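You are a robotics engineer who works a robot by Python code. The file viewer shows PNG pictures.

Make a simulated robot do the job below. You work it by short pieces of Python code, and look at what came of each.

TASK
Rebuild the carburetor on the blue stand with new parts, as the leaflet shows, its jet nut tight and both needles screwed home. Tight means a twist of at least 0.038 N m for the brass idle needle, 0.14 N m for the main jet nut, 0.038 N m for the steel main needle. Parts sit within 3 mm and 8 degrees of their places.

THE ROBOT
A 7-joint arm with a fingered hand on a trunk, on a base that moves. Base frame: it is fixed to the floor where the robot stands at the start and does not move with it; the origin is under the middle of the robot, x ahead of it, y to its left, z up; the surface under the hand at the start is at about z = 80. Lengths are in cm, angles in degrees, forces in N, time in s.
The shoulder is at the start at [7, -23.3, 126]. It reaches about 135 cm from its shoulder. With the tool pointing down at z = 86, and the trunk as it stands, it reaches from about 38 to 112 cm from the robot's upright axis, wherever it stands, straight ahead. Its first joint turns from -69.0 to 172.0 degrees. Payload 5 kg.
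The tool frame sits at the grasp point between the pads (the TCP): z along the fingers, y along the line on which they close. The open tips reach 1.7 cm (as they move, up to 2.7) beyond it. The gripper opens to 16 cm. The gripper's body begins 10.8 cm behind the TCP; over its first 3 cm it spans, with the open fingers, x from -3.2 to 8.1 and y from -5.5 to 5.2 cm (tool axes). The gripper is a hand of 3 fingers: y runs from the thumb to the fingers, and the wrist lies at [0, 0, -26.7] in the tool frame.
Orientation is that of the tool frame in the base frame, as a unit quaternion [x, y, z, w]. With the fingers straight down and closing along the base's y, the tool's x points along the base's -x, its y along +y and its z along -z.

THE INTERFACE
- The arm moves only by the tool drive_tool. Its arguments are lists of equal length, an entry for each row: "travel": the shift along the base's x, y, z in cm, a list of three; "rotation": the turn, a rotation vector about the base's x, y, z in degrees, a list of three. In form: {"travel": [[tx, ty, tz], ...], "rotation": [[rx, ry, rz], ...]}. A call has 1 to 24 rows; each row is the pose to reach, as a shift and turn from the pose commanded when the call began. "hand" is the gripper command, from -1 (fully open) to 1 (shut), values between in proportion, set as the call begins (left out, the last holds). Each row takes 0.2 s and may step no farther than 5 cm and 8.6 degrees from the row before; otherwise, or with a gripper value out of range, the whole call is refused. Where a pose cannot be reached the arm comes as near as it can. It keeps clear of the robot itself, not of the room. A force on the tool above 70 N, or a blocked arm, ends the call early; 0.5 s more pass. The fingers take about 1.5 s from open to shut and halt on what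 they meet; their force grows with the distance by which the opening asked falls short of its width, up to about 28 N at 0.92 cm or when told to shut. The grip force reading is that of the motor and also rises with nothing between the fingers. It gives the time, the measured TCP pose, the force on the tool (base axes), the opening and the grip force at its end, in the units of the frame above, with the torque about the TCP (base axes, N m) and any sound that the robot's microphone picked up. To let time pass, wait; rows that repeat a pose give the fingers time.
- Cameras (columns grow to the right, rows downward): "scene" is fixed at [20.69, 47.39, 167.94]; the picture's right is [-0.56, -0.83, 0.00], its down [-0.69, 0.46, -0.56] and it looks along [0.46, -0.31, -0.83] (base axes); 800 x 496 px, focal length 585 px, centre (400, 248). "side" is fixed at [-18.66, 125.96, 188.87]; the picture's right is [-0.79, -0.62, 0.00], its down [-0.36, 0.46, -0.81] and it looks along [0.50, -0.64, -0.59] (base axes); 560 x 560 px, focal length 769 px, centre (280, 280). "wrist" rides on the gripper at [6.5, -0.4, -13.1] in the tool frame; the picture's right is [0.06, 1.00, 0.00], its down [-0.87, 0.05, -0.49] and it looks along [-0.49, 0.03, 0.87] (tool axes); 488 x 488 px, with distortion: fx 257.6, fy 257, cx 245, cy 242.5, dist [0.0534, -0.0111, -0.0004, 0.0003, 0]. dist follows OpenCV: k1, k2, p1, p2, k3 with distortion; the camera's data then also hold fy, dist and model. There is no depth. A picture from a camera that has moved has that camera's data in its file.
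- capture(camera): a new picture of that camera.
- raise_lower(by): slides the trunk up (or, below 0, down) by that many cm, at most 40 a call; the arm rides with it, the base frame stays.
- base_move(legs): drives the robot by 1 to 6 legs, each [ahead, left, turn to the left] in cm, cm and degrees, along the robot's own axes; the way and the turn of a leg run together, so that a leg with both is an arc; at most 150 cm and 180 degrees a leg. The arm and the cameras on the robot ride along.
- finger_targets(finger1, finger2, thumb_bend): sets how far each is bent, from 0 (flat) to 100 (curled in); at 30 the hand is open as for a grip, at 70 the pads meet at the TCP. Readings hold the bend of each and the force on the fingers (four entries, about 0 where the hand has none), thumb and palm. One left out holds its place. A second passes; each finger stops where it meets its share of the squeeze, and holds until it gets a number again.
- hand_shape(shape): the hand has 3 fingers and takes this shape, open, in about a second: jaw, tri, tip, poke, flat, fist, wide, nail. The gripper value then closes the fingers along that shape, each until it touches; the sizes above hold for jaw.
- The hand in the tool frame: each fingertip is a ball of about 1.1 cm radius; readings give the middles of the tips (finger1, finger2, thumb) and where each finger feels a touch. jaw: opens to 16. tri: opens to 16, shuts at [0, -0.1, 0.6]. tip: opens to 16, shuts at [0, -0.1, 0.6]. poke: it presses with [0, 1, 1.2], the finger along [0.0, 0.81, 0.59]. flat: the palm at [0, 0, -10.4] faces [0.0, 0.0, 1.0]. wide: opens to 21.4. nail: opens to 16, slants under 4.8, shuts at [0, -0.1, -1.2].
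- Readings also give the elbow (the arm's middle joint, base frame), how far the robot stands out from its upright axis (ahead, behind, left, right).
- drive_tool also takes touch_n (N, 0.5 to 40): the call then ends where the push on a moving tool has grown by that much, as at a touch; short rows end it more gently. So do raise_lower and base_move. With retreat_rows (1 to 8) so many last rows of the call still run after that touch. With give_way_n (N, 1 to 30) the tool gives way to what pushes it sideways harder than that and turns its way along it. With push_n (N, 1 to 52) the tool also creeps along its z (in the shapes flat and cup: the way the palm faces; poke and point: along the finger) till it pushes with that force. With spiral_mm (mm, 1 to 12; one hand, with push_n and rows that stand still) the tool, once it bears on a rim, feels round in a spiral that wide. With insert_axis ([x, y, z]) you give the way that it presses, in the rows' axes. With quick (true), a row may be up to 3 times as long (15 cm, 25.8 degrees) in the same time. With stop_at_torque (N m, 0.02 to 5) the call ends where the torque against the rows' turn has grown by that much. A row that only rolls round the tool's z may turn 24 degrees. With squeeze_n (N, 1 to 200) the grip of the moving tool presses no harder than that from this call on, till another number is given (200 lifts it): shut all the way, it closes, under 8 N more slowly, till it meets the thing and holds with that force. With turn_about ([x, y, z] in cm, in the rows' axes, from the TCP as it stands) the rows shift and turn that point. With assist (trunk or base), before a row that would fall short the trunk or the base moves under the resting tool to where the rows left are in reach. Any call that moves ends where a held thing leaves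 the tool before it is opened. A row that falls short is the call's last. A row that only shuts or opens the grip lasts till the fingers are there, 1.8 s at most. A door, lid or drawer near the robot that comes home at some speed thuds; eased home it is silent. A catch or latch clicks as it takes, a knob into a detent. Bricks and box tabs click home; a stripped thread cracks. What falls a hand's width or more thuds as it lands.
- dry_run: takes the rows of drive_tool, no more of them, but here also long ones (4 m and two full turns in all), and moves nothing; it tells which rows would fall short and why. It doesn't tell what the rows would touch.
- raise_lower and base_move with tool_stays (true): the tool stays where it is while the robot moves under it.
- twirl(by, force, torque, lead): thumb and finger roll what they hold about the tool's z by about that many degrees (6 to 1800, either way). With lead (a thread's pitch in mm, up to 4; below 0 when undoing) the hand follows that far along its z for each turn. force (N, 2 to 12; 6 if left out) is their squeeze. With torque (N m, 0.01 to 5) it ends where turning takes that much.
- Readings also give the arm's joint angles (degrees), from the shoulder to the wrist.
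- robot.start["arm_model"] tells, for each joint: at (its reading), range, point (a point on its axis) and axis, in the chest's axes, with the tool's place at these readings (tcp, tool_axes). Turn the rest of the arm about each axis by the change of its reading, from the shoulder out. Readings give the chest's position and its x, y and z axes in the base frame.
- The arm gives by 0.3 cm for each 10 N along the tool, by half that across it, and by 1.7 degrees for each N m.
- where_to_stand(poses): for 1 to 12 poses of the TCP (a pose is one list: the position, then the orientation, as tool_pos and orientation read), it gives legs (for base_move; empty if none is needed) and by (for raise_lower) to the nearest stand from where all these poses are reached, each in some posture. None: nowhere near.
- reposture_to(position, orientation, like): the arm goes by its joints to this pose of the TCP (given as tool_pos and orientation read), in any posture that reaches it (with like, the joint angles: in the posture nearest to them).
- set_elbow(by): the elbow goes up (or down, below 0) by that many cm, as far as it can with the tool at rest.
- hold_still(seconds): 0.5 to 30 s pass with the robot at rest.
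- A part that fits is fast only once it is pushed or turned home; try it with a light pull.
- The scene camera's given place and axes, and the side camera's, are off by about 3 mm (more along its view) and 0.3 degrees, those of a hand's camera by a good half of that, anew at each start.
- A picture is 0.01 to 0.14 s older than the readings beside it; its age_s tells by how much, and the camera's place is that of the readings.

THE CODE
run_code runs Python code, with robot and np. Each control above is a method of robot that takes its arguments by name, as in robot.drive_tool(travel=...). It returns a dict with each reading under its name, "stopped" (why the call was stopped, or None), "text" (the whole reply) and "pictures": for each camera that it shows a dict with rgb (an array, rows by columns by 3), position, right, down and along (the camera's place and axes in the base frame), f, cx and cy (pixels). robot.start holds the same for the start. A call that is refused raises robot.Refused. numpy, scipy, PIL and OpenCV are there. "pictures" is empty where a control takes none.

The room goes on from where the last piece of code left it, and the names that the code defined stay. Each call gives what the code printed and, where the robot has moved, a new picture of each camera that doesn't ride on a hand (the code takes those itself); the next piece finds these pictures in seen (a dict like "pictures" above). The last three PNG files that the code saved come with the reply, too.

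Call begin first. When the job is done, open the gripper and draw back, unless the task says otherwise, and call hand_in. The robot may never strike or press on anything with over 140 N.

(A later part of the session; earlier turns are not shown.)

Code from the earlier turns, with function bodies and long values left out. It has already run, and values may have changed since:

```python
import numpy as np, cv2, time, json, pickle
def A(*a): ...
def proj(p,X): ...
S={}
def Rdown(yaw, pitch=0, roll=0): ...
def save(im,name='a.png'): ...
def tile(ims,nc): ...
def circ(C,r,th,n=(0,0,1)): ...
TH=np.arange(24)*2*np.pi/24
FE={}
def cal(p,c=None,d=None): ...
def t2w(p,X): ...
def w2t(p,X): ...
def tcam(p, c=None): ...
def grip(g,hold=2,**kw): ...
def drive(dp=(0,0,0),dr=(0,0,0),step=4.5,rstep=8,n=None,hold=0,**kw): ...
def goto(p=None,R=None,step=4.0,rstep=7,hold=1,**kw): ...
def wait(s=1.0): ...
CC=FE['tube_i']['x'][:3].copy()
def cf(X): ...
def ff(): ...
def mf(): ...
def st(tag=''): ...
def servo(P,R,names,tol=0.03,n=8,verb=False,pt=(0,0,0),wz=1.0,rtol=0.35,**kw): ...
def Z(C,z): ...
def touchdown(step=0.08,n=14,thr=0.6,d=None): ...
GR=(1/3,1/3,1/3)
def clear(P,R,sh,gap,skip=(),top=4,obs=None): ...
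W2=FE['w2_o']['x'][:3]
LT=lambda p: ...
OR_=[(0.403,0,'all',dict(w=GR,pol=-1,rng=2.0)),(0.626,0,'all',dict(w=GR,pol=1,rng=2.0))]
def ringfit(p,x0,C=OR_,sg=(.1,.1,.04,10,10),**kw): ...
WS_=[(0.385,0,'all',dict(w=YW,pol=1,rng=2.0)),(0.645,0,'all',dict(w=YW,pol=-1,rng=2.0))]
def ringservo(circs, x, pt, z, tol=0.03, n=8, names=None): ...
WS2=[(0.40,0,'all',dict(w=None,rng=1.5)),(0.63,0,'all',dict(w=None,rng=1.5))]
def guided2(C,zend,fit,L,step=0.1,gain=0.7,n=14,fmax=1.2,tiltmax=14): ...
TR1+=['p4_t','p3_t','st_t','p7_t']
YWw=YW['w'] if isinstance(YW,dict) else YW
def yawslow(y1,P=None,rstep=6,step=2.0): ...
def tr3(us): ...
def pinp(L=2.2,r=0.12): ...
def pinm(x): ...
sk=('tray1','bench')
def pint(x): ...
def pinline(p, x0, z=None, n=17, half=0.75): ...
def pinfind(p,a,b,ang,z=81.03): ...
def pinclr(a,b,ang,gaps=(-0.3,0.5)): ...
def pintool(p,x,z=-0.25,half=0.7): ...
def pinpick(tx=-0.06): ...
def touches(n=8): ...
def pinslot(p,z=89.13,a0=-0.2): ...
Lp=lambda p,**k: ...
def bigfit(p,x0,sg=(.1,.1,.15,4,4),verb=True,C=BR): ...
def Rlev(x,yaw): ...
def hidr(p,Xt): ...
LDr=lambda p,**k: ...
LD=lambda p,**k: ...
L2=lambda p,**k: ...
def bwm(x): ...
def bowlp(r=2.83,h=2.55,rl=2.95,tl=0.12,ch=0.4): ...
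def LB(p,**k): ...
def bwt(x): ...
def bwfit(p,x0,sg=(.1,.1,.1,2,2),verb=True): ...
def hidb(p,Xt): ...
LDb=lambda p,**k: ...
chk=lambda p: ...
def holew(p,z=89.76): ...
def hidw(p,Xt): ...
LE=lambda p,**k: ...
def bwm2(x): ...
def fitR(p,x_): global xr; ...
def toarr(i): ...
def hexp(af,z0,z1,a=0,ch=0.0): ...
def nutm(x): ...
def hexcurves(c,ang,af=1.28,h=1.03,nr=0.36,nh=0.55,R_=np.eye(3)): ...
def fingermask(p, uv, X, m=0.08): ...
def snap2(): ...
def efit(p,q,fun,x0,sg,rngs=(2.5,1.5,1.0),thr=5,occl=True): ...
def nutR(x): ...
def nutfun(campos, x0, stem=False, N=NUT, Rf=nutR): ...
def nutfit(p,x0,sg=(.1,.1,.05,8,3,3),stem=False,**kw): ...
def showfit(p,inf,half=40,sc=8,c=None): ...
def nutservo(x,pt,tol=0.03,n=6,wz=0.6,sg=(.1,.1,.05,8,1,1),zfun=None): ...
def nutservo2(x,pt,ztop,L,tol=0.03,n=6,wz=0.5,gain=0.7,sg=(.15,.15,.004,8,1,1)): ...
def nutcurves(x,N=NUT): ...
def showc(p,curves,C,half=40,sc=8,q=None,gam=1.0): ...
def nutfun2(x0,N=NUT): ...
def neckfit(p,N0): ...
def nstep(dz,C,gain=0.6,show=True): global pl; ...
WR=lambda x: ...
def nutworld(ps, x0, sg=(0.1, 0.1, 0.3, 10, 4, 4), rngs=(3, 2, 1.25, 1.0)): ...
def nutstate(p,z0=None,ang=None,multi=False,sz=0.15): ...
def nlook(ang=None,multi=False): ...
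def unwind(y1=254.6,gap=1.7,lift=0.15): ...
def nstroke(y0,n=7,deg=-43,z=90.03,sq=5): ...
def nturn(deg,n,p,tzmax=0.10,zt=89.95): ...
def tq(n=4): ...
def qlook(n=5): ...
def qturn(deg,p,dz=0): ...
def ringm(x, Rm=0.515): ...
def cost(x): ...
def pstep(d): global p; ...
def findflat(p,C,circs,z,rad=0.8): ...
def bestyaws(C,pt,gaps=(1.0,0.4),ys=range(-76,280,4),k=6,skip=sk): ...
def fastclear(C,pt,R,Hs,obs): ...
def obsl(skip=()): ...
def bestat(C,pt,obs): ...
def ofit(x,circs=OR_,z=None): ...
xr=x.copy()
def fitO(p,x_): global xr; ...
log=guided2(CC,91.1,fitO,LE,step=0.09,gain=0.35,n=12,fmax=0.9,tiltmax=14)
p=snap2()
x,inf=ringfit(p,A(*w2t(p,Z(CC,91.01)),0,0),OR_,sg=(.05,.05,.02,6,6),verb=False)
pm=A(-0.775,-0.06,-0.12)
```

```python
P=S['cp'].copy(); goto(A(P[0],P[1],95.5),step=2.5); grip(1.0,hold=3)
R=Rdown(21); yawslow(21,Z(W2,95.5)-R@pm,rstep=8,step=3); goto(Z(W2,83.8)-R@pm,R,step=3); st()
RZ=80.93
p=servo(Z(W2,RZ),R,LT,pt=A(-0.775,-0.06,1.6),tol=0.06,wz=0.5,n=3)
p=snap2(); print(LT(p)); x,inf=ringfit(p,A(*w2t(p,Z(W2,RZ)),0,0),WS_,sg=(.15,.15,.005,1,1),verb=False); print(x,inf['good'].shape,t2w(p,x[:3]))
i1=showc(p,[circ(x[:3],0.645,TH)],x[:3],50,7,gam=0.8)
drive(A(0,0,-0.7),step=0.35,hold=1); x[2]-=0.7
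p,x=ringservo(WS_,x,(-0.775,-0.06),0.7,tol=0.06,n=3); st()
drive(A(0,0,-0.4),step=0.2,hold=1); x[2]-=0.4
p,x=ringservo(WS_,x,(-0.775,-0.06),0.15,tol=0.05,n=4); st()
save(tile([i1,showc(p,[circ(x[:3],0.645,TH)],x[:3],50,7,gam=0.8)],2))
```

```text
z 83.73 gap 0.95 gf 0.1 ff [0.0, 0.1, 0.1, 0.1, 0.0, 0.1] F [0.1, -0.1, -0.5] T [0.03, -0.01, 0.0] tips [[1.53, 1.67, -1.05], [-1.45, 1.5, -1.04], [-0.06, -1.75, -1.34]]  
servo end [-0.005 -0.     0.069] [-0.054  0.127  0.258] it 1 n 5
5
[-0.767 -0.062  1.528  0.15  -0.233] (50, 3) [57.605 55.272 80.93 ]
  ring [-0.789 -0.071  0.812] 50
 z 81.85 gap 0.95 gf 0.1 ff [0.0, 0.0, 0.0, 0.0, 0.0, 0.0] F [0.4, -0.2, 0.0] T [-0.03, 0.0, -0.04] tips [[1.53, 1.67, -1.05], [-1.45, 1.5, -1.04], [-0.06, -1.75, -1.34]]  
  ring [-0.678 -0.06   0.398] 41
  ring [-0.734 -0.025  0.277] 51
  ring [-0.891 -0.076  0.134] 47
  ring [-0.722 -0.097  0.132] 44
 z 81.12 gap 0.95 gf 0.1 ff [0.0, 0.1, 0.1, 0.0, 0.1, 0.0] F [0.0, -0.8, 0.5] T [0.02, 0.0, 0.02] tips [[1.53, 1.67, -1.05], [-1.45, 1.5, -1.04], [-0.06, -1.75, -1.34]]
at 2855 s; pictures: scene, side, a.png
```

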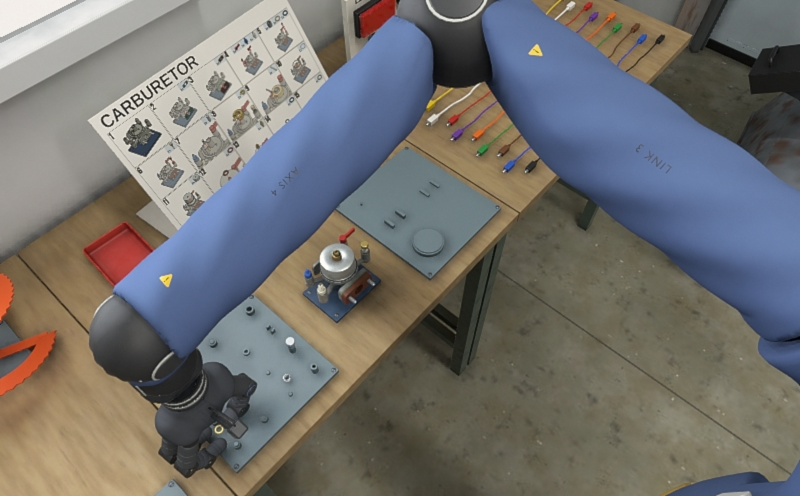

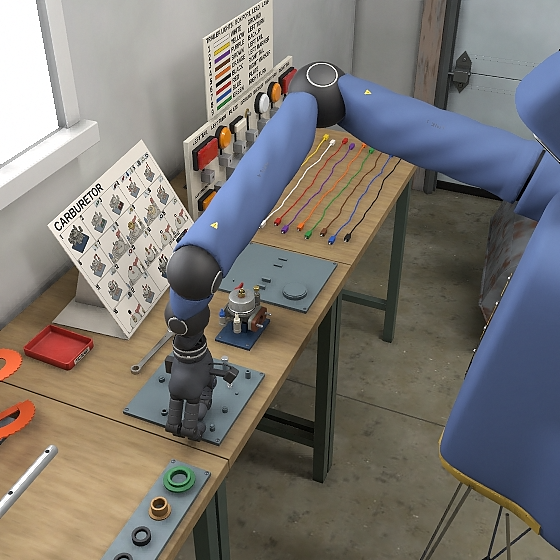

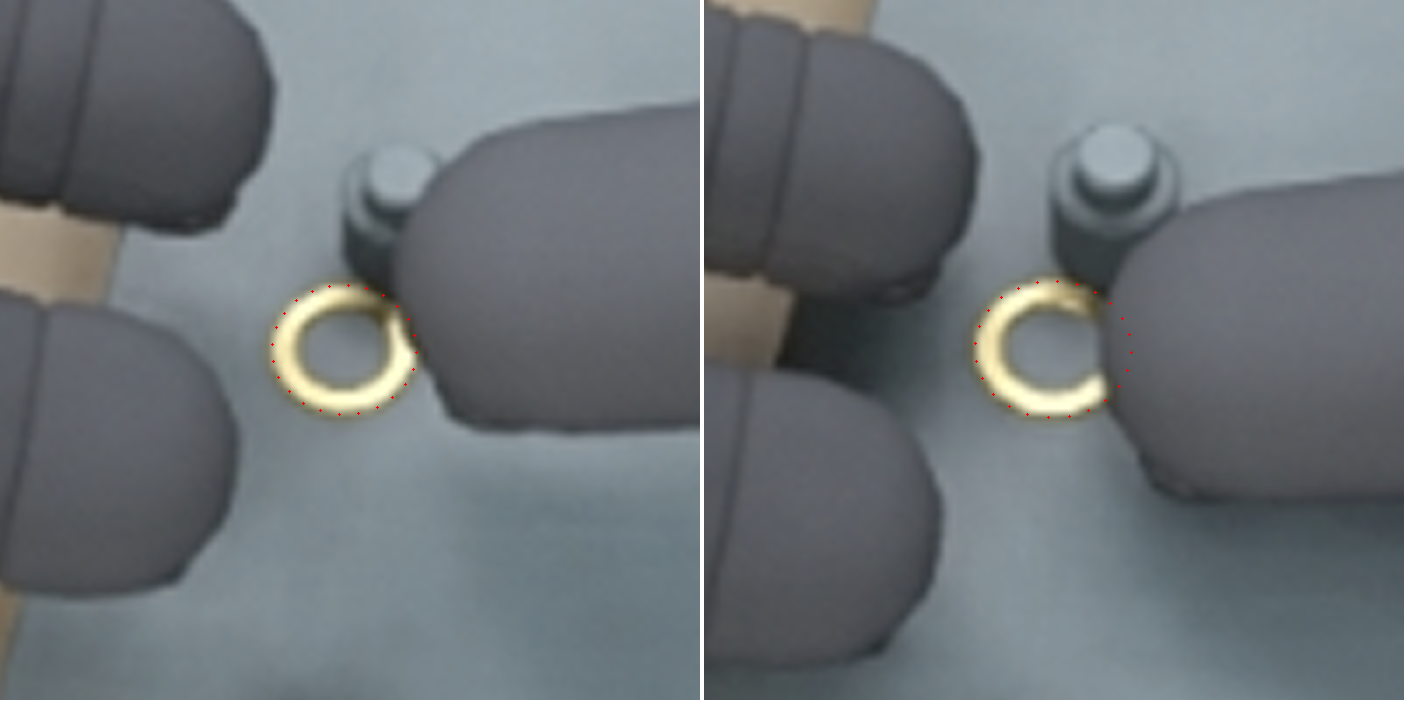

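```python
def ringtrim2(circs,x,tx,ty,z=-0.22,n=8,tolx=0.022,toly=0.05,fi=1,fmin=0.4):
    for i in range(n):
        p=snap2(); x,inf=ringfit(p,A(x[0],x[1],z,0,0),circs,sg=(.1,.1,.003,1,1),verb=False); f=[ff()[k] for k in(0,1,4)]; print('  ring',x[:2],f)
        ex,ey=x[0]-tx,x[1]-ty; ez_=0.04 if min(f[fi],f[2])<fmin else -0.04 if sum(f)>5.5 else 0
        if (abs(ex)<tolx and abs(ey)<toly and ez_==0) or i==n-1: break
        drive(S['cR']@A(ex*0.6,ey*0.5,ez_),hold=1)
    return p,x
drive(S['cR']@A(0.02,-0.03,0.1),hold=1)
print(touchdown(0.05,9,0.25)); st()
p,x=ringtrim2(WS_,x,-0.775,-0.05); st(); log=[p]
```

```text
True
 z 80.91 gap 0.94 gf 0.1 ff [0.4, 0.2, 0.0, 0.0, 0.0, 0.0] F [-0.3, 0.6, -0.8] T [-0.01, 0.05, -0.02] tips [[1.49, 1.56, -1.15], [-1.45, 1.5, -1.04], [-0.06, -1.75, -1.34]]  {'touch': [[1.44, 1.52, -0.05], None, None]}
  ring [-0.758 -0.05 ] [0.4, 0.2, 0.0]
  ring [-0.754 -0.045] [0.7, 0.4, 0.2]
  ring [-0.795 -0.033] [1.3, 0.6, 0.6]
 z 80.9 gap 0.95 gf 0.1 ff [1.3, 0.6, 0.1, 0.1, 0.6, 0.1] F [1.4, 0.1, 2.1] T [0.03, 0.02, 0.01] tips [[1.49, 1.56, -1.15], [-1.49, 1.46, -1.23], [-0.06, -1.75, -1.34]]  {'touch': [[1.46, 1.56, -0.07], [-1.53, 1.54, -0.08], [0.0, -1.69, 0.0]]}
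at 2860 s; pictures: scene, side
```

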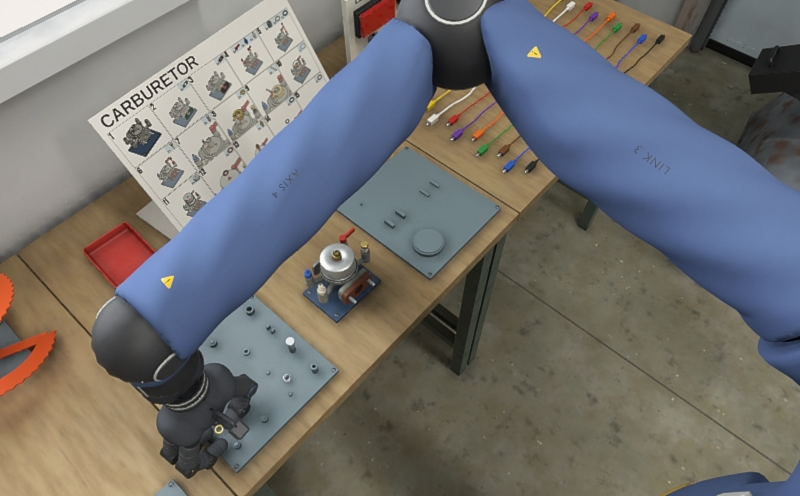

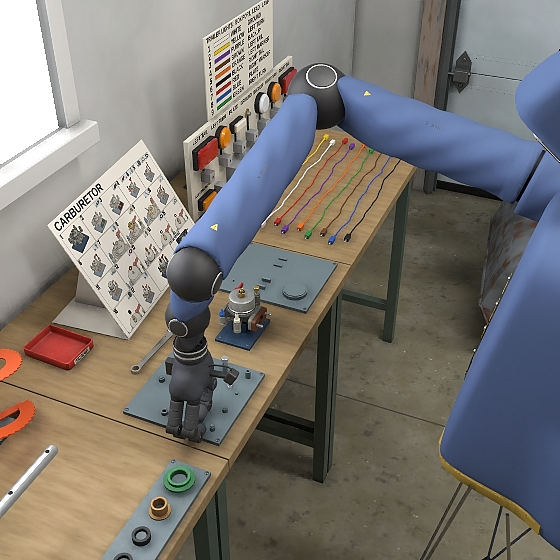

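```python
drive(hold=3,push_n=3.5); p,x=ofit(x,WS_,z=-0.22); log.append(p)
if abs(x[0]+0.78)<0.05:
    grip(0.5,hold=3,squeeze_n=5,push_n=3.5); st(); p,x=ofit(x,WS_); log.append(p)
save(tile([showc(q,[],A(-0.77,0,-0.2),28,10,gam=0.7) for q in log],3))
```

```text
ring [-0.841 -0.018 -0.219 -2.996 -0.524] 50 [1.5, 0.5, 0.8] 0.99 [[1.47, 1.5, -0.05], [-1.55, 1.59, -0.13], [-0.06, -1.61, -0.1]]
at 2861 s; pictures: scene, side, a.png
```

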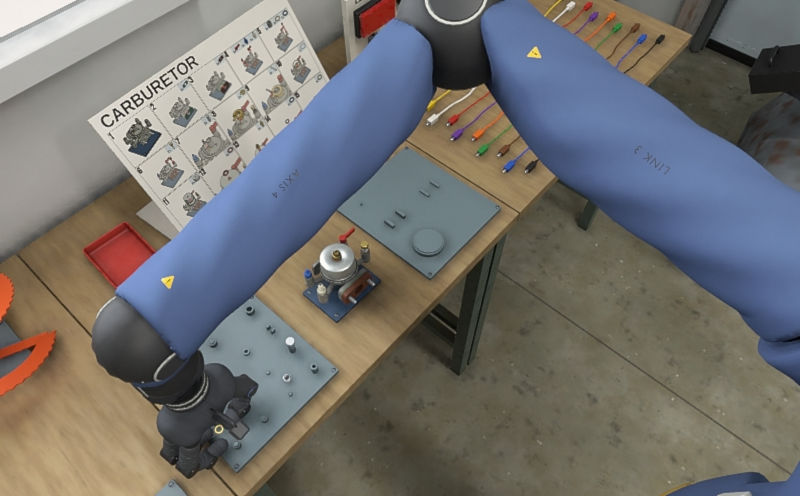

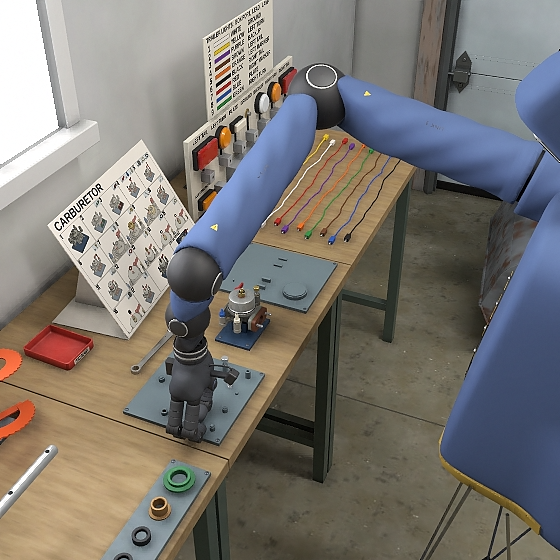

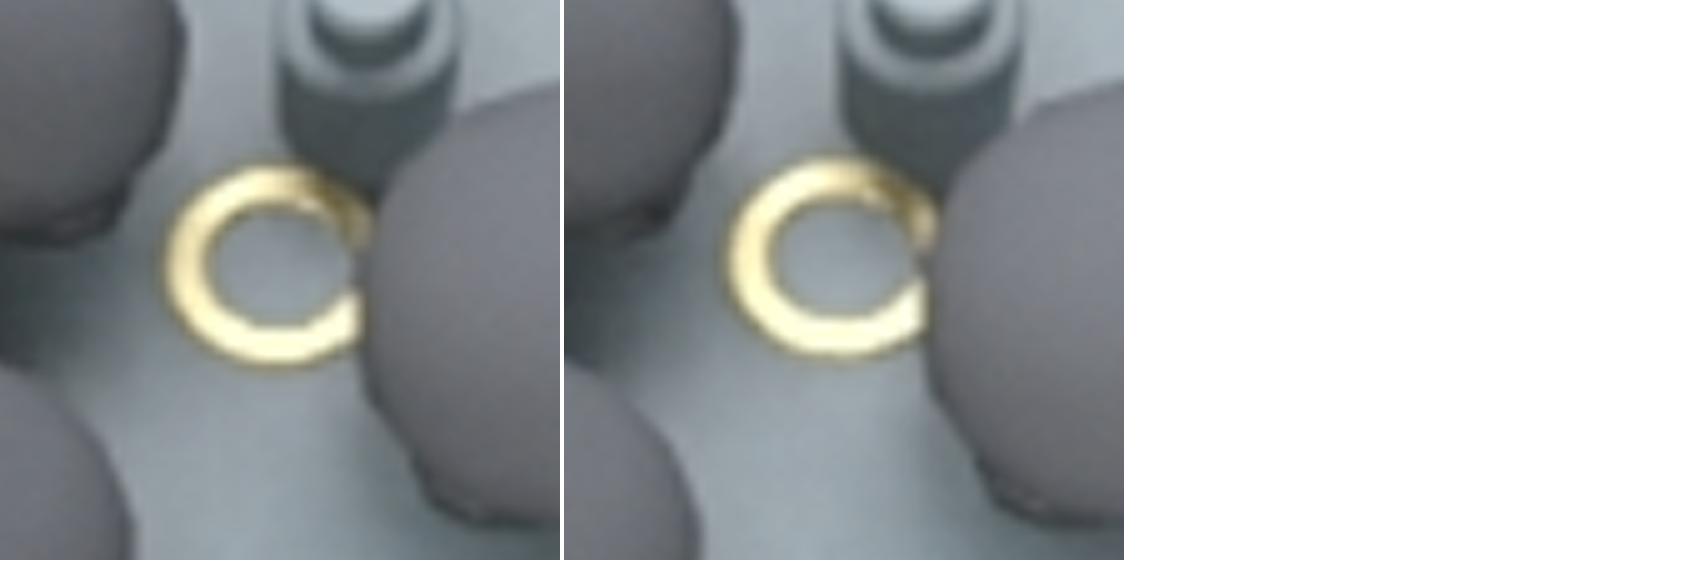

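```python
Cw=S['cp']+S['cR']@A(-0.78,0,-0.15); R=Rdown(21,-1.0)
goto(Cw-R@A(-0.78,0,-0.15)+S['cR']@A(-0.06,0,0),R); drive(hold=1)
p,x=ringtrim2(WS_,x,-0.765,-0.04,fmin=0.7); st()
drive(hold=3,push_n=3.5); p,x=ofit(x,WS_,z=-0.22); log=[p]; st()
if abs(x[0]+0.77)<0.04:
    grip(0.5,hold=3,squeeze_n=5,push_n=3.5); st(); p,x=ofit(x,WS_); log.append(p)
save(tile([showc(q,[],A(-0.77,0,-0.2),28,10,gam=0.7) for q in log],2))
```

```text
ring [-0.83  -0.018] [0.0, 1.4, 2.3]
  ring [-0.829 -0.018] [0.1, 2.6, 1.9]
  ring [-0.808 -0.034] [0.0, 2.4, 1.7]
  ring [-0.709 -0.045] [0.1, 2.1, 1.3]
  ring [-0.714 -0.044] [0.1, 1.8, 1.5]
  ring [-0.714 -0.045] [0.1, 1.7, 1.6]
  ring [-0.776 -0.029] [0.0, 2.1, 0.8]
 z 80.76 gap 1.07 gf 0.1 ff [0.0, 2.1, 0.0, 0.1, 0.8, 0.1] F [0.5, -0.1, 3.3] T [0.03, 0.01, 0.01] tips [[1.48, 1.64, -1.21], [-1.55, 1.52, -1.18], [-0.06, -1.75, -1.34]]  {'touch': [None, [-1.63, 1.41, -0.1], [-0.1, -1.66, -0.06]]}
  ring [-0.783 -0.072 -0.219 -2.799 -1.741] 47 [0.0, 3.3, 0.2] 1.06 [[-1.64, 1.38, -0.04]]
 z 80.8 gap 1.06 gf 0.0 ff [0.0, 3.3, 0.1, 0.1, 0.2, 0.0] F [0.58, -0.03, 3.88] T [0.03, -0.02, -0.02] tips [[1.48, 1.64, -1.21], [-1.47, 1.54, -1.21], [-0.06, -1.75, -1.34]]  {'touch': [None, [-1.64, 1.38, -0.04], None]}
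 z 80.68 gap 0.59 gf 4.3 ff [0.1, 4.4, 0.0, 0.0, 3.3, 0.0] F [-0.13, 0.46, 2.38] T [0.06, -0.07, 0.02] tips [[1.51, 1.22, -1.32], [-1.53, 1.43, -1.25], [0.01, -1.35, -1.39]]  {'touch': [None, [-1.23, 1.02, -0.35], [-0.53, -0.77, -0.2]]}
  ring [-0.857  0.049 -0.219 -1.581 -0.676] 31 [0.1, 4.4, 3.3] 0.59 [[-1.23, 1.02, -0.35], [-0.53, -0.77, -0.2]]
at 2868 s; pictures: scene, side, a.png
```

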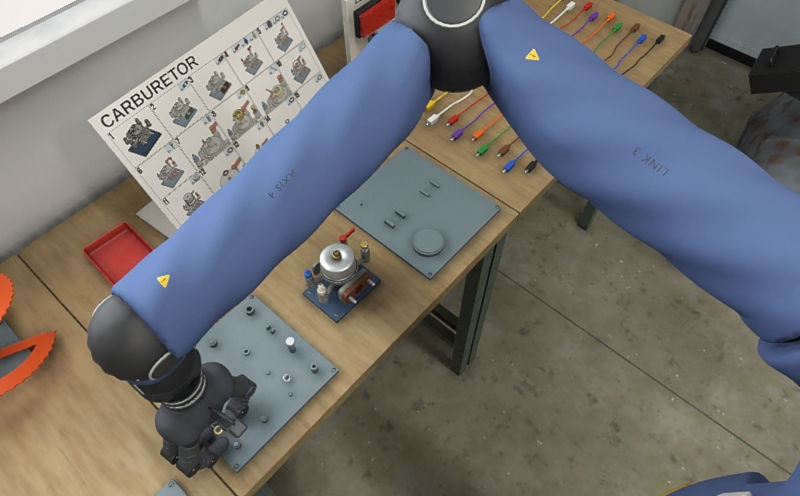

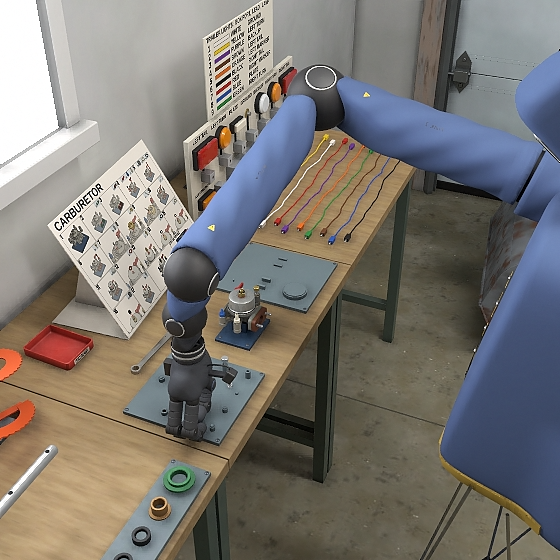

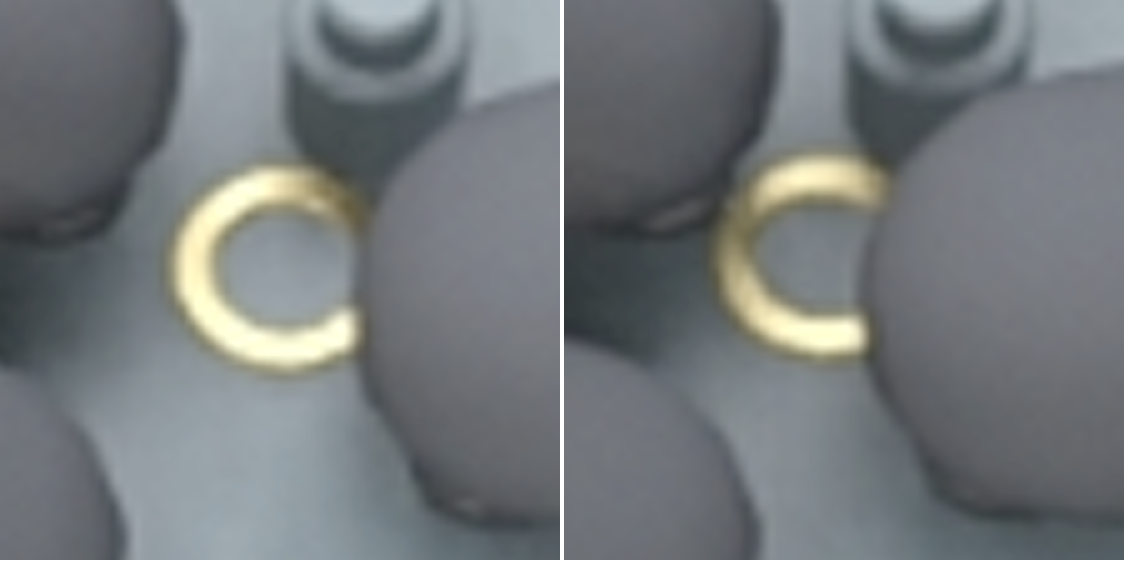

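```python
log=[]
drive(A(0,0,0.4)+S['cR']@A(0.06,0.03,0),step=0.13,hold=1); p,x=ofit(x,WS_); log.append(p)
drive(A(0,0,0.5)+S['cR']@A(0.1,0.03,0),step=0.3,hold=1); p,x=ofit(x,WS_); log.append(p)
wait(1.0); p,x=ofit(x,WS_); log.append(p); st()
save(tile([showc(q,[],A(-0.77,0,-0.2),28,10,gam=0.7) for q in log],3))
```

```text
ring [-0.818  0.012 -0.211  1.543 -1.173] 33 [0.0, 1.0, 1.1] 0.5 [[-0.87, 0.6, -0.25], [-0.72, -0.61, -0.19]]
  ring [-0.809 -0.042 -0.206 -1.035 -2.451] 33 [0.0, 0.5, 0.5] 0.49 [[-0.86, 0.52, -0.15], [-0.69, -0.59, -0.24]]
  ring [-0.824 -0.022 -0.201  1.634 -2.182] 33 [0.0, 1.0, 1.1] 0.5 [[-0.9, 0.65, -0.21], [-0.73, -0.5, -0.22]]
 z 81.41 gap 0.5 gf 0.3 ff [0.0, 1.0, 0.0, 0.1, 1.1, 0.1] F [-0.07, 0.1, -0.13] T [-0.02, 0.01, -0.01] tips [[1.5, 1.34, -1.14], [-1.52, 1.3, -1.22], [0.04, -1.45, -1.28]]  {'touch': [None, [-0.9, 0.65, -0.21], [-0.73, -0.5, -0.22]]}
at 2871 s; pictures: scene, side, a.png
```

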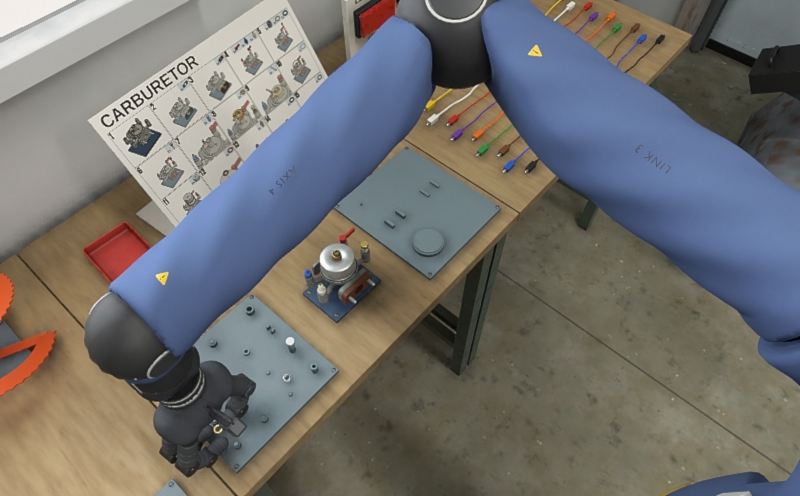

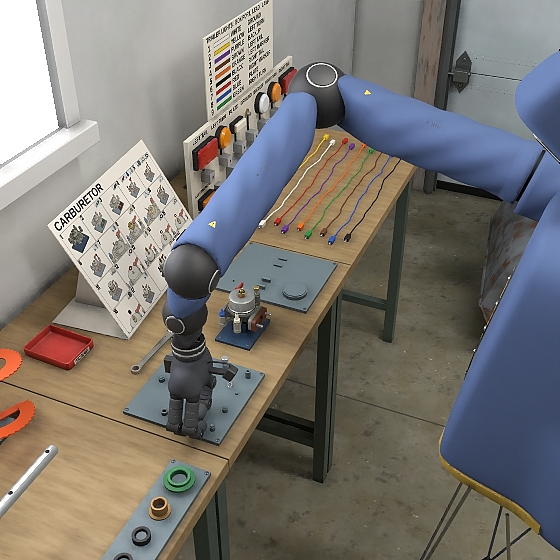

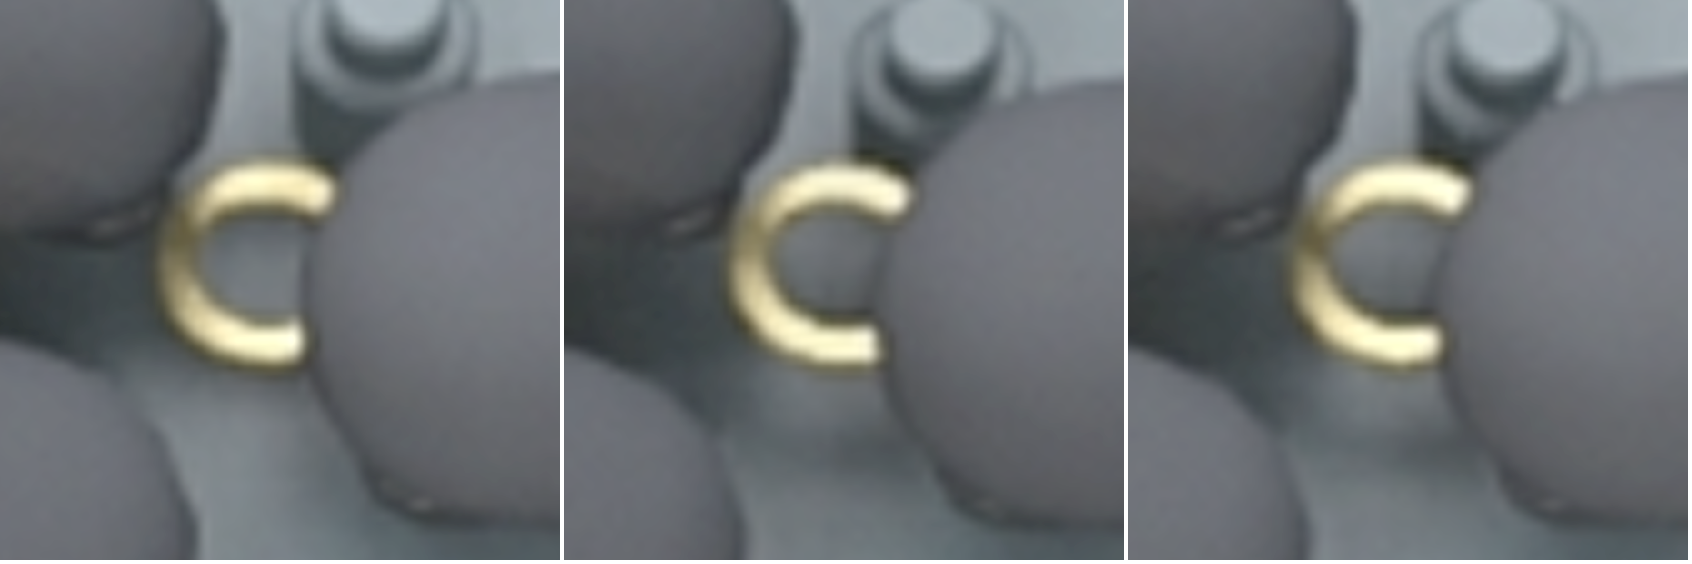

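```python
if 'w2_o' in TR1: TR1.remove('w2_o')
drive(hand=1,hold=3,squeeze_n=2); p,x=ofit(x,WS_); x1=x.copy()
wait(1.5); p,x=ofit(x,WS_); st()
if abs(x[0]-x1[0])<0.012 and ff()[1]>0.7:
    P=S['cp'].copy(); goto(A(P[0],P[1],94.5),step=2.0); p,x=ofit(x,WS_)
    R=Rdown(112); yawslow(112,Z(CC,94.5)-R@A(x[0],x[1],0),step=2.5)
    goto(Z(CC,92.9)-R@x[:3],R,step=1); drive(hold=1)
    p,x=ofit(x,WS2); print(LE(p)); X=t2w(p,x[:3]); print(cf(X))
    save(showc(p,[circ(Z(CC,91.48),0.355,TH),circ(X,0.645,TH)],Z(CC,91.5),50,9,q=cal(p),gam=0.8))
```

```text
ring [-0.818 -0.028 -0.194  4.697 -1.097] 37 [0.1, 1.7, 1.7] 0.43 [[-1.04, 0.59, -0.24], [-0.68, -0.6, -0.11]]
  ring [-0.829 -0.031 -0.188  4.346 -1.63 ] 35 [0.1, 1.6, 1.7] 0.42 [[-0.88, 0.44, -0.21], [-0.75, -0.59, -0.18]]
 z 81.4 gap 0.42 gf 2.6 ff [0.1, 1.6, 0.0, 0.1, 1.7, 0.1] F [0.11, -0.15, 0.03] T [0.01, -0.05, 0.01] tips [[1.58, 1.23, -1.19], [-1.52, 1.31, -1.21], [0.04, -1.45, -1.28]]  {'touch': [None, [-0.88, 0.44, -0.21], [-0.75, -0.59, -0.18]]}
  ring [-0.83  -0.002 -0.192  0.486 -1.297] 27 [0.1, 1.6, 1.6] 0.42 [[-0.91, 0.5, -0.14], [-0.77, -0.64, -0.18]]
  ring [-0.846 -0.012 -0.192  2.106  1.98 ] 28 [0.0, 1.6, 1.5] 0.42 [[-0.84, 0.5, -0.19], [-0.68, -0.61, -0.23]]
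6
[ 0.02   0.078 92.743]
at 2881 s; pictures: scene, side, a.png
```

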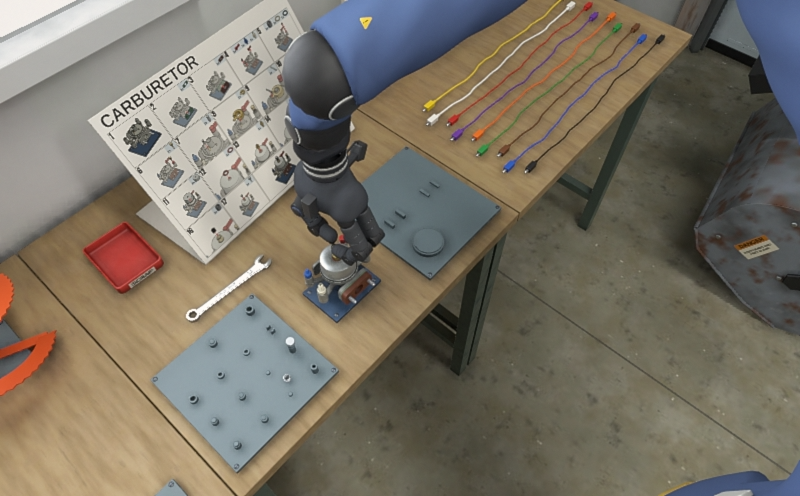

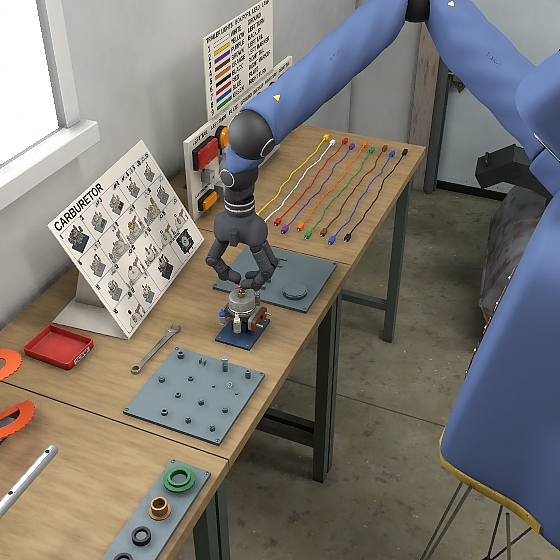

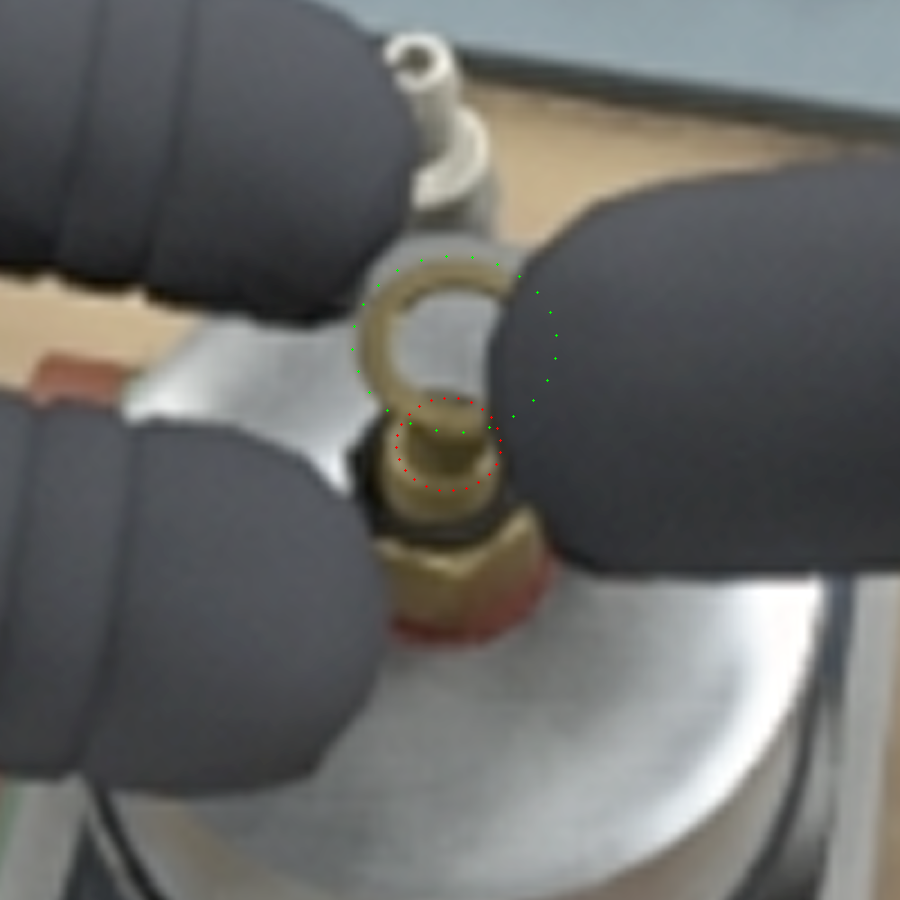

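```python
def holefit(p,c,r=0.27,outer=True):
    th=np.radians(np.arange(0,360,15)); U=np.c_[np.cos(th),np.sin(th),0*th]; T=np.c_[-U[:,1],U[:,0],0*th]
    f=lambda x:(x[:3]+U*r,T,np.tile(GR,(24,1)),np.full(24,HP),np.ones(24,bool))
    return efit(p,tcam(p),f,c,A(.06,.06,.003),rngs=(2.0,1.25,1.0),thr=4)
for HP in (1,-1):
    c=w2t(p,Z(CC,91.48)); y,inf=holefit(p,c); print(HP,y-c,inf['n'],inf['inl'])
xr=x.copy(); xr0=x.copy(); xr0[2]=-0.2; CIR=WS2
drive((Z(CC,91.85)-X)+S['cR']@A(0,0.04,0),step=0.5,hold=1)
p=snap2(); print(LE(p)); xr,inf=fitO(p,None); X=t2w(p,xr[:3]); print(xr,cf(X)); ims=[]
for HP in (1,-1):
    c=w2t(p,Z(CC,91.48)); y,inf2=holefit(p,c); print(HP,y-c,inf2['n'],inf2['inl']); ims.append(showfit(p,inf2,22,16,c=np.ravel(proj(tcam(p),c))))
save(tile(ims,2))
```

```text
1 [0.002 0.035 0.   ] 13 12
-1 [-0.032  0.025 -0.   ] 4 4
8
[-0.818 -0.03  -0.199  0.036 -0.955] [ 0.022 -0.073 91.964]
1 [-0.027  0.039 -0.   ] 10 10
-1 [0.016 0.126 0.   ] 7 6
at 2882 s; pictures: scene, side, a.png
```

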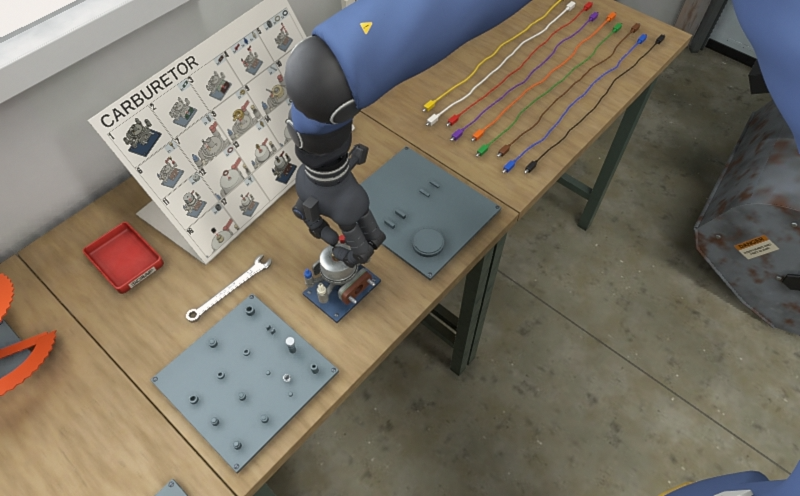

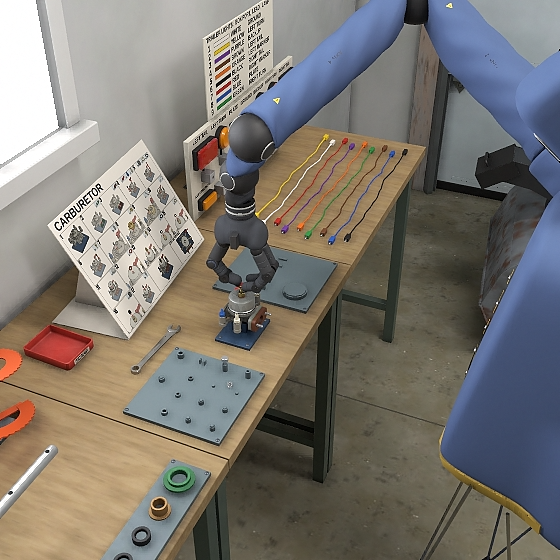

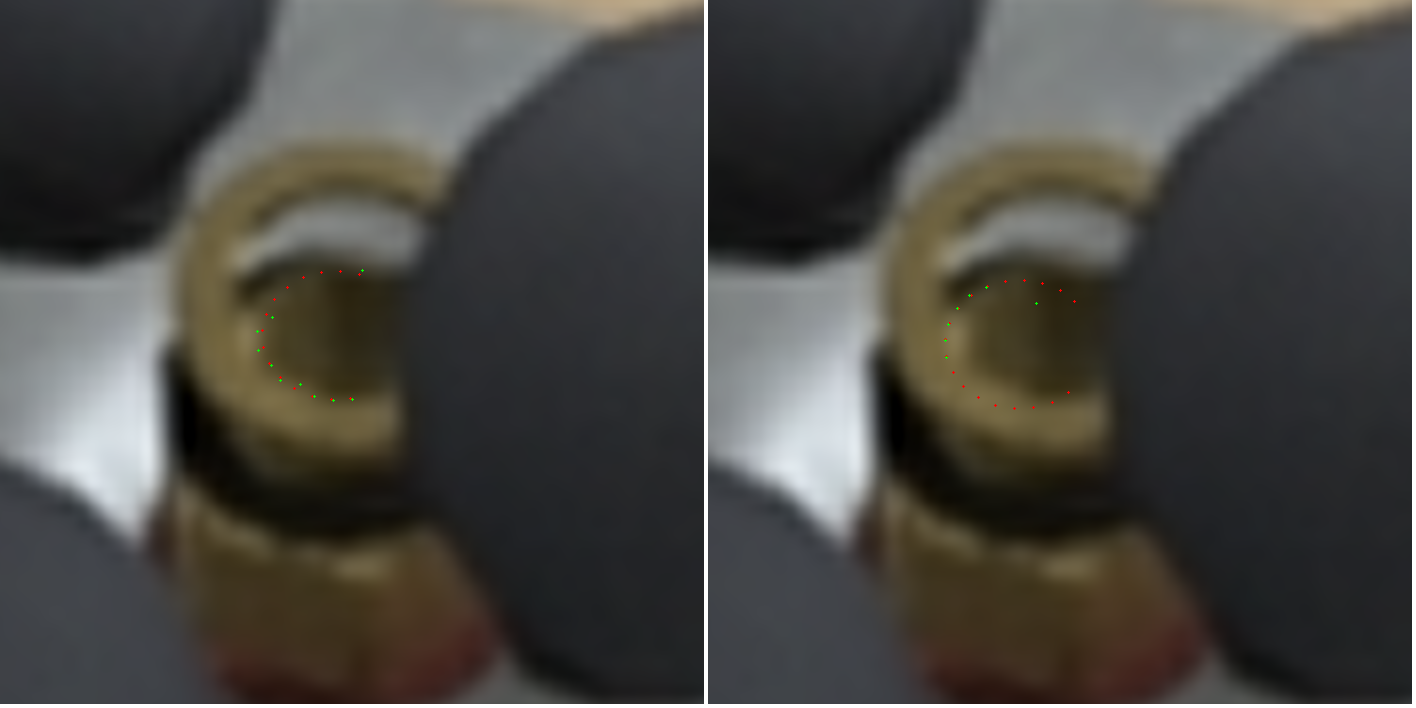

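```python
HP=1; Cn=CC+Z(S['cR']@A(0,0.035,0),0)
CIR=[(0.385,0,'far',{'w':YWw,'pol':1,'rng':1.5}),(0.645,0,'far',{'w':YWw,'pol':-1,'rng':1.5})]
def fitO(p,x_):
    global xr
    x0=xr.copy(); x0[2]=xr0[2]; x0[3:]*=0.5
    xr,inf=ringfit(p,x0,CIR,sg=(.04,.04,.004,3,3),verb=False); return xr,inf
log=guided2(Cn,91.6,fitO,LE,step=0.12,gain=0.45,n=8,fmax=0.9,tiltmax=14)
p=log[-1]; X=t2w(p,xr[:3]); c=w2t(p,Z(CC,91.48)); y,inf2=holefit(p,c); print(y-c,inf2['inl'],y-xr[:3])
save(tile([showc(q,[circ(Z(Cn,91.48),0.355,TH)],Z(CC,91.4),22,12,q=cal(q),gam=0.7) for q in log[-3:]],3))
```

```text
z 91.96 e [-0.079  0.031] x [-0.83 -0.04 -0.2  -0.03  1.74] ff [0.  1.6 1.5] gap 0.42 F [0.9, 0.1, -0.4] 
z 91.94 e [-0.005 -0.003] x [-0.84 -0.05 -0.2  -0.11  3.22] ff [0.1 1.6 1.7] gap 0.42 F [-0.4, 0.9, -0.8] 
z 91.78 e [-0.059 -0.094] x [-0.86 -0.06 -0.2  -0.67  4.62] ff [0.  1.7 1.6] gap 0.42 F [-0.5, 0.3, 1.1] 
z 91.66 e [ 0.053 -0.025] x [-0.86 -0.06 -0.2  -0.77  5.41] ff [0.  1.6 1.6] gap 0.42 F [0.3, 0.1, 0.5] 
z 91.66 e [ 0.062 -0.034] x [-0.86 -0.05 -0.2  -0.02  5.92] ff [0.1 1.5 1.5] gap 0.42 F [-0.2, -1.1, 0.4] 
z 91.64 e [0.041 0.008] x [-0.87 -0.05 -0.2   0.26  5.82] ff [0.  1.6 1.7] gap 0.42 F [0.2, -0.3, 0.8] 
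z 91.59 e [-0.055  0.008] x [-0.86 -0.06 -0.2  -0.7   5.26] ff [0.  1.6 1.6] gap 0.42 F [-0.4, 0.1, -0.5] 
Traceback (most recent call last):
  File "code356", line 9, in <module>
    p=log[-1]; X=t2w(p,xr[:3]); c=w2t(p,Z(CC,91.48)); y,inf2=holefit(p,c); print(y-c,inf2['inl'],y-xr[:3])
                                                             ~~~~~~~^^^^^
  File "code355", line 5, in holefit
    return efit(p,tcam(p),f,c,A(.06,.06,.003),rngs=(2.0,1.25,1.0),thr=4)
  File "code292", line 20, in efit
    if occl: keep=keep&~fingermask(p,uv,X)
                        ~~~~~~~~~~^^^^^^^^
  File "code292", line 10, in fingermask
    c=A(t)+k*(A(0,s*0.93,-0.36) if p['shape']=='nail' else A(0,s*0.25,-0.97))
                                   ~^^^^^^^^^
KeyError: 'shape'
at 2885 s; pictures: scene, side
```

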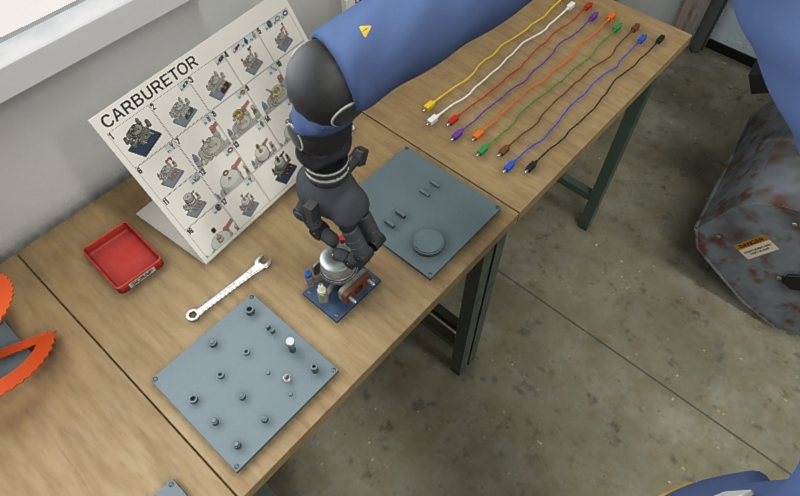

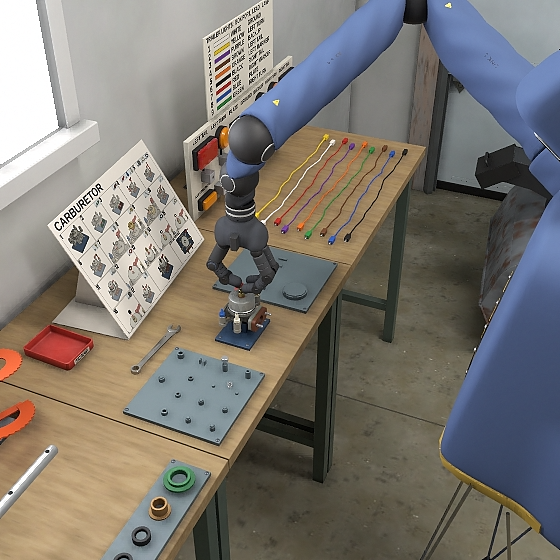

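```python
for q in log: q['shape']='nail'; q['tips']=S['r']['fingertips']
p=log[-1]; X=t2w(p,xr[:3]); c=w2t(p,Z(CC,91.48)); y,inf2=holefit(p,c); print(y-c,inf2['inl'],y-xr[:3])
save(tile([showc(q,[circ(w2t(q,Z(Cn,91.48)),0.355,TH),circ(xr[:3],0.645,TH),circ(xr[:3],0.385,TH)],xr[:3],22,12,gam=0.7) for q in log[-3:]],3))
```

```text
[-0.015  0.03  -0.   ] 13 [-0.043  0.043  0.108]
at 2885 s; pictures: a.png
```

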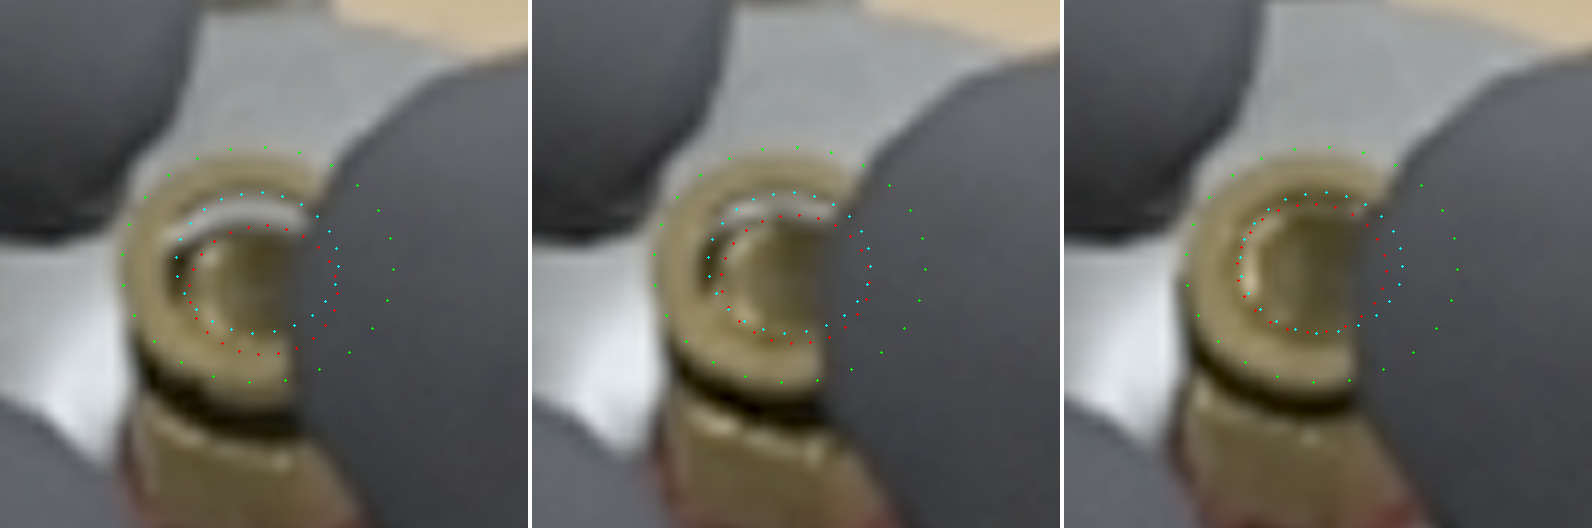

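```python
def wstep(dz,gain=0.4,zn=91.48):
    global p,xr,erel
    drive(S['cR']@A(erel[0]*gain,erel[1]*gain,0)+A(0,0,-dz),hold=1); p=snap2(); k=LE(p); xr,inf=fitO(p,None); c=w2t(p,Z(Cn,zn)); y,i2=holefit(p,c)
    if i2['inl']<8: y=c
    erel=y-xr[:3]-A(0.01,0.015,0); X=t2w(p,xr[:3]); print('z %.2f'%X[2],k,'rel',erel[:2].round(3),i2['inl'],(y-c)[:2].round(3),'x',xr.round(2),[ff()[k] for k in(0,1,4)],S['r']['finger_gap'],mf()); p['z']=X[2]; return p
erel=A(-0.055,0.025,0); log=[]
for i in range(9):
    log.append(wstep(0.06 if np.linalg.norm(erel[:2])<0.04 else 0.015))
    if p['z']<91.3 or abs(ff()[1]-1.6)>0.7 or abs(ff()[4]-1.6)>0.7 or np.linalg.norm(xr[3:5])>12: break
save(tile([showc(q,[],xr[:3],22,9,gam=0.7) for q in log[-8:]],4))
```

```text
z 91.59 9 rel [-0.065  0.011] 14 [-0.026 -0.015] x [-0.85 -0.06 -0.2  -1.25  4.5 ] [0.0, 1.6, 1.5] 0.42 [-0.5, -0.6, -1.1]
z 91.56 9 rel [-0.005 -0.037] 11 [-0.006 -0.006] x [-0.86 -0.06 -0.2  -1.15  4.23] [0.1, 1.5, 1.6] 0.42 [0.2, 0.1, 0.5]
z 91.57 9 rel [-0.027 -0.046] 10 [-0.021 -0.009] x [-0.85 -0.05 -0.2  -1.22  4.6 ] [0.1, 1.6, 1.6] 0.42 [0.1, 0.0, 0.3]
z 91.54 9 rel [-0.007  0.067] 12 [-0.013 -0.003] x [-0.85 -0.06 -0.2  -0.89  3.82] [0.0, 1.6, 1.6] 0.42 [-0.6, 0.5, -0.1]
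z 91.49 9 rel [-0.027 -0.006] 13 [-0.018 -0.009] x [-0.83 -0.06 -0.2  -1.77  2.44] [0.1, 1.6, 1.6] 0.42 [-0.3, 0.8, 0.4]
z 91.48 9 rel [-0.037 -0.006] 14 [-0.018 -0.012] x [-0.82 -0.06 -0.2  -2.16  1.18] [0.0, 1.7, 1.5] 0.42 [0.5, 0.4, -0.2]
z 91.33 10 rel [-0.065 -0.009] 13 [-0.02  -0.019] x [-0.83 -0.06 -0.2  -1.91  1.86] [0.0, 1.4, 1.4] 0.42 [-0.6, -0.5, 0.6]
z 91.33 10 rel [0.035 0.022] 13 [ 0.004 -0.009] x [-0.82 -0.06 -0.2  -1.39  1.36] [0.1, 1.6, 1.6] 0.42 [-0.5, 0.5, 0.5]
z 91.33 10 rel [0.02  0.019] 14 [-0.005 -0.01 ] x [-0.81 -0.06 -0.2  -0.72  0.5 ] [0.0, 1.6, 1.6] 0.42 [0.8, 0.5, -0.1]
at 2891 s; pictures: scene, side, a.png
```

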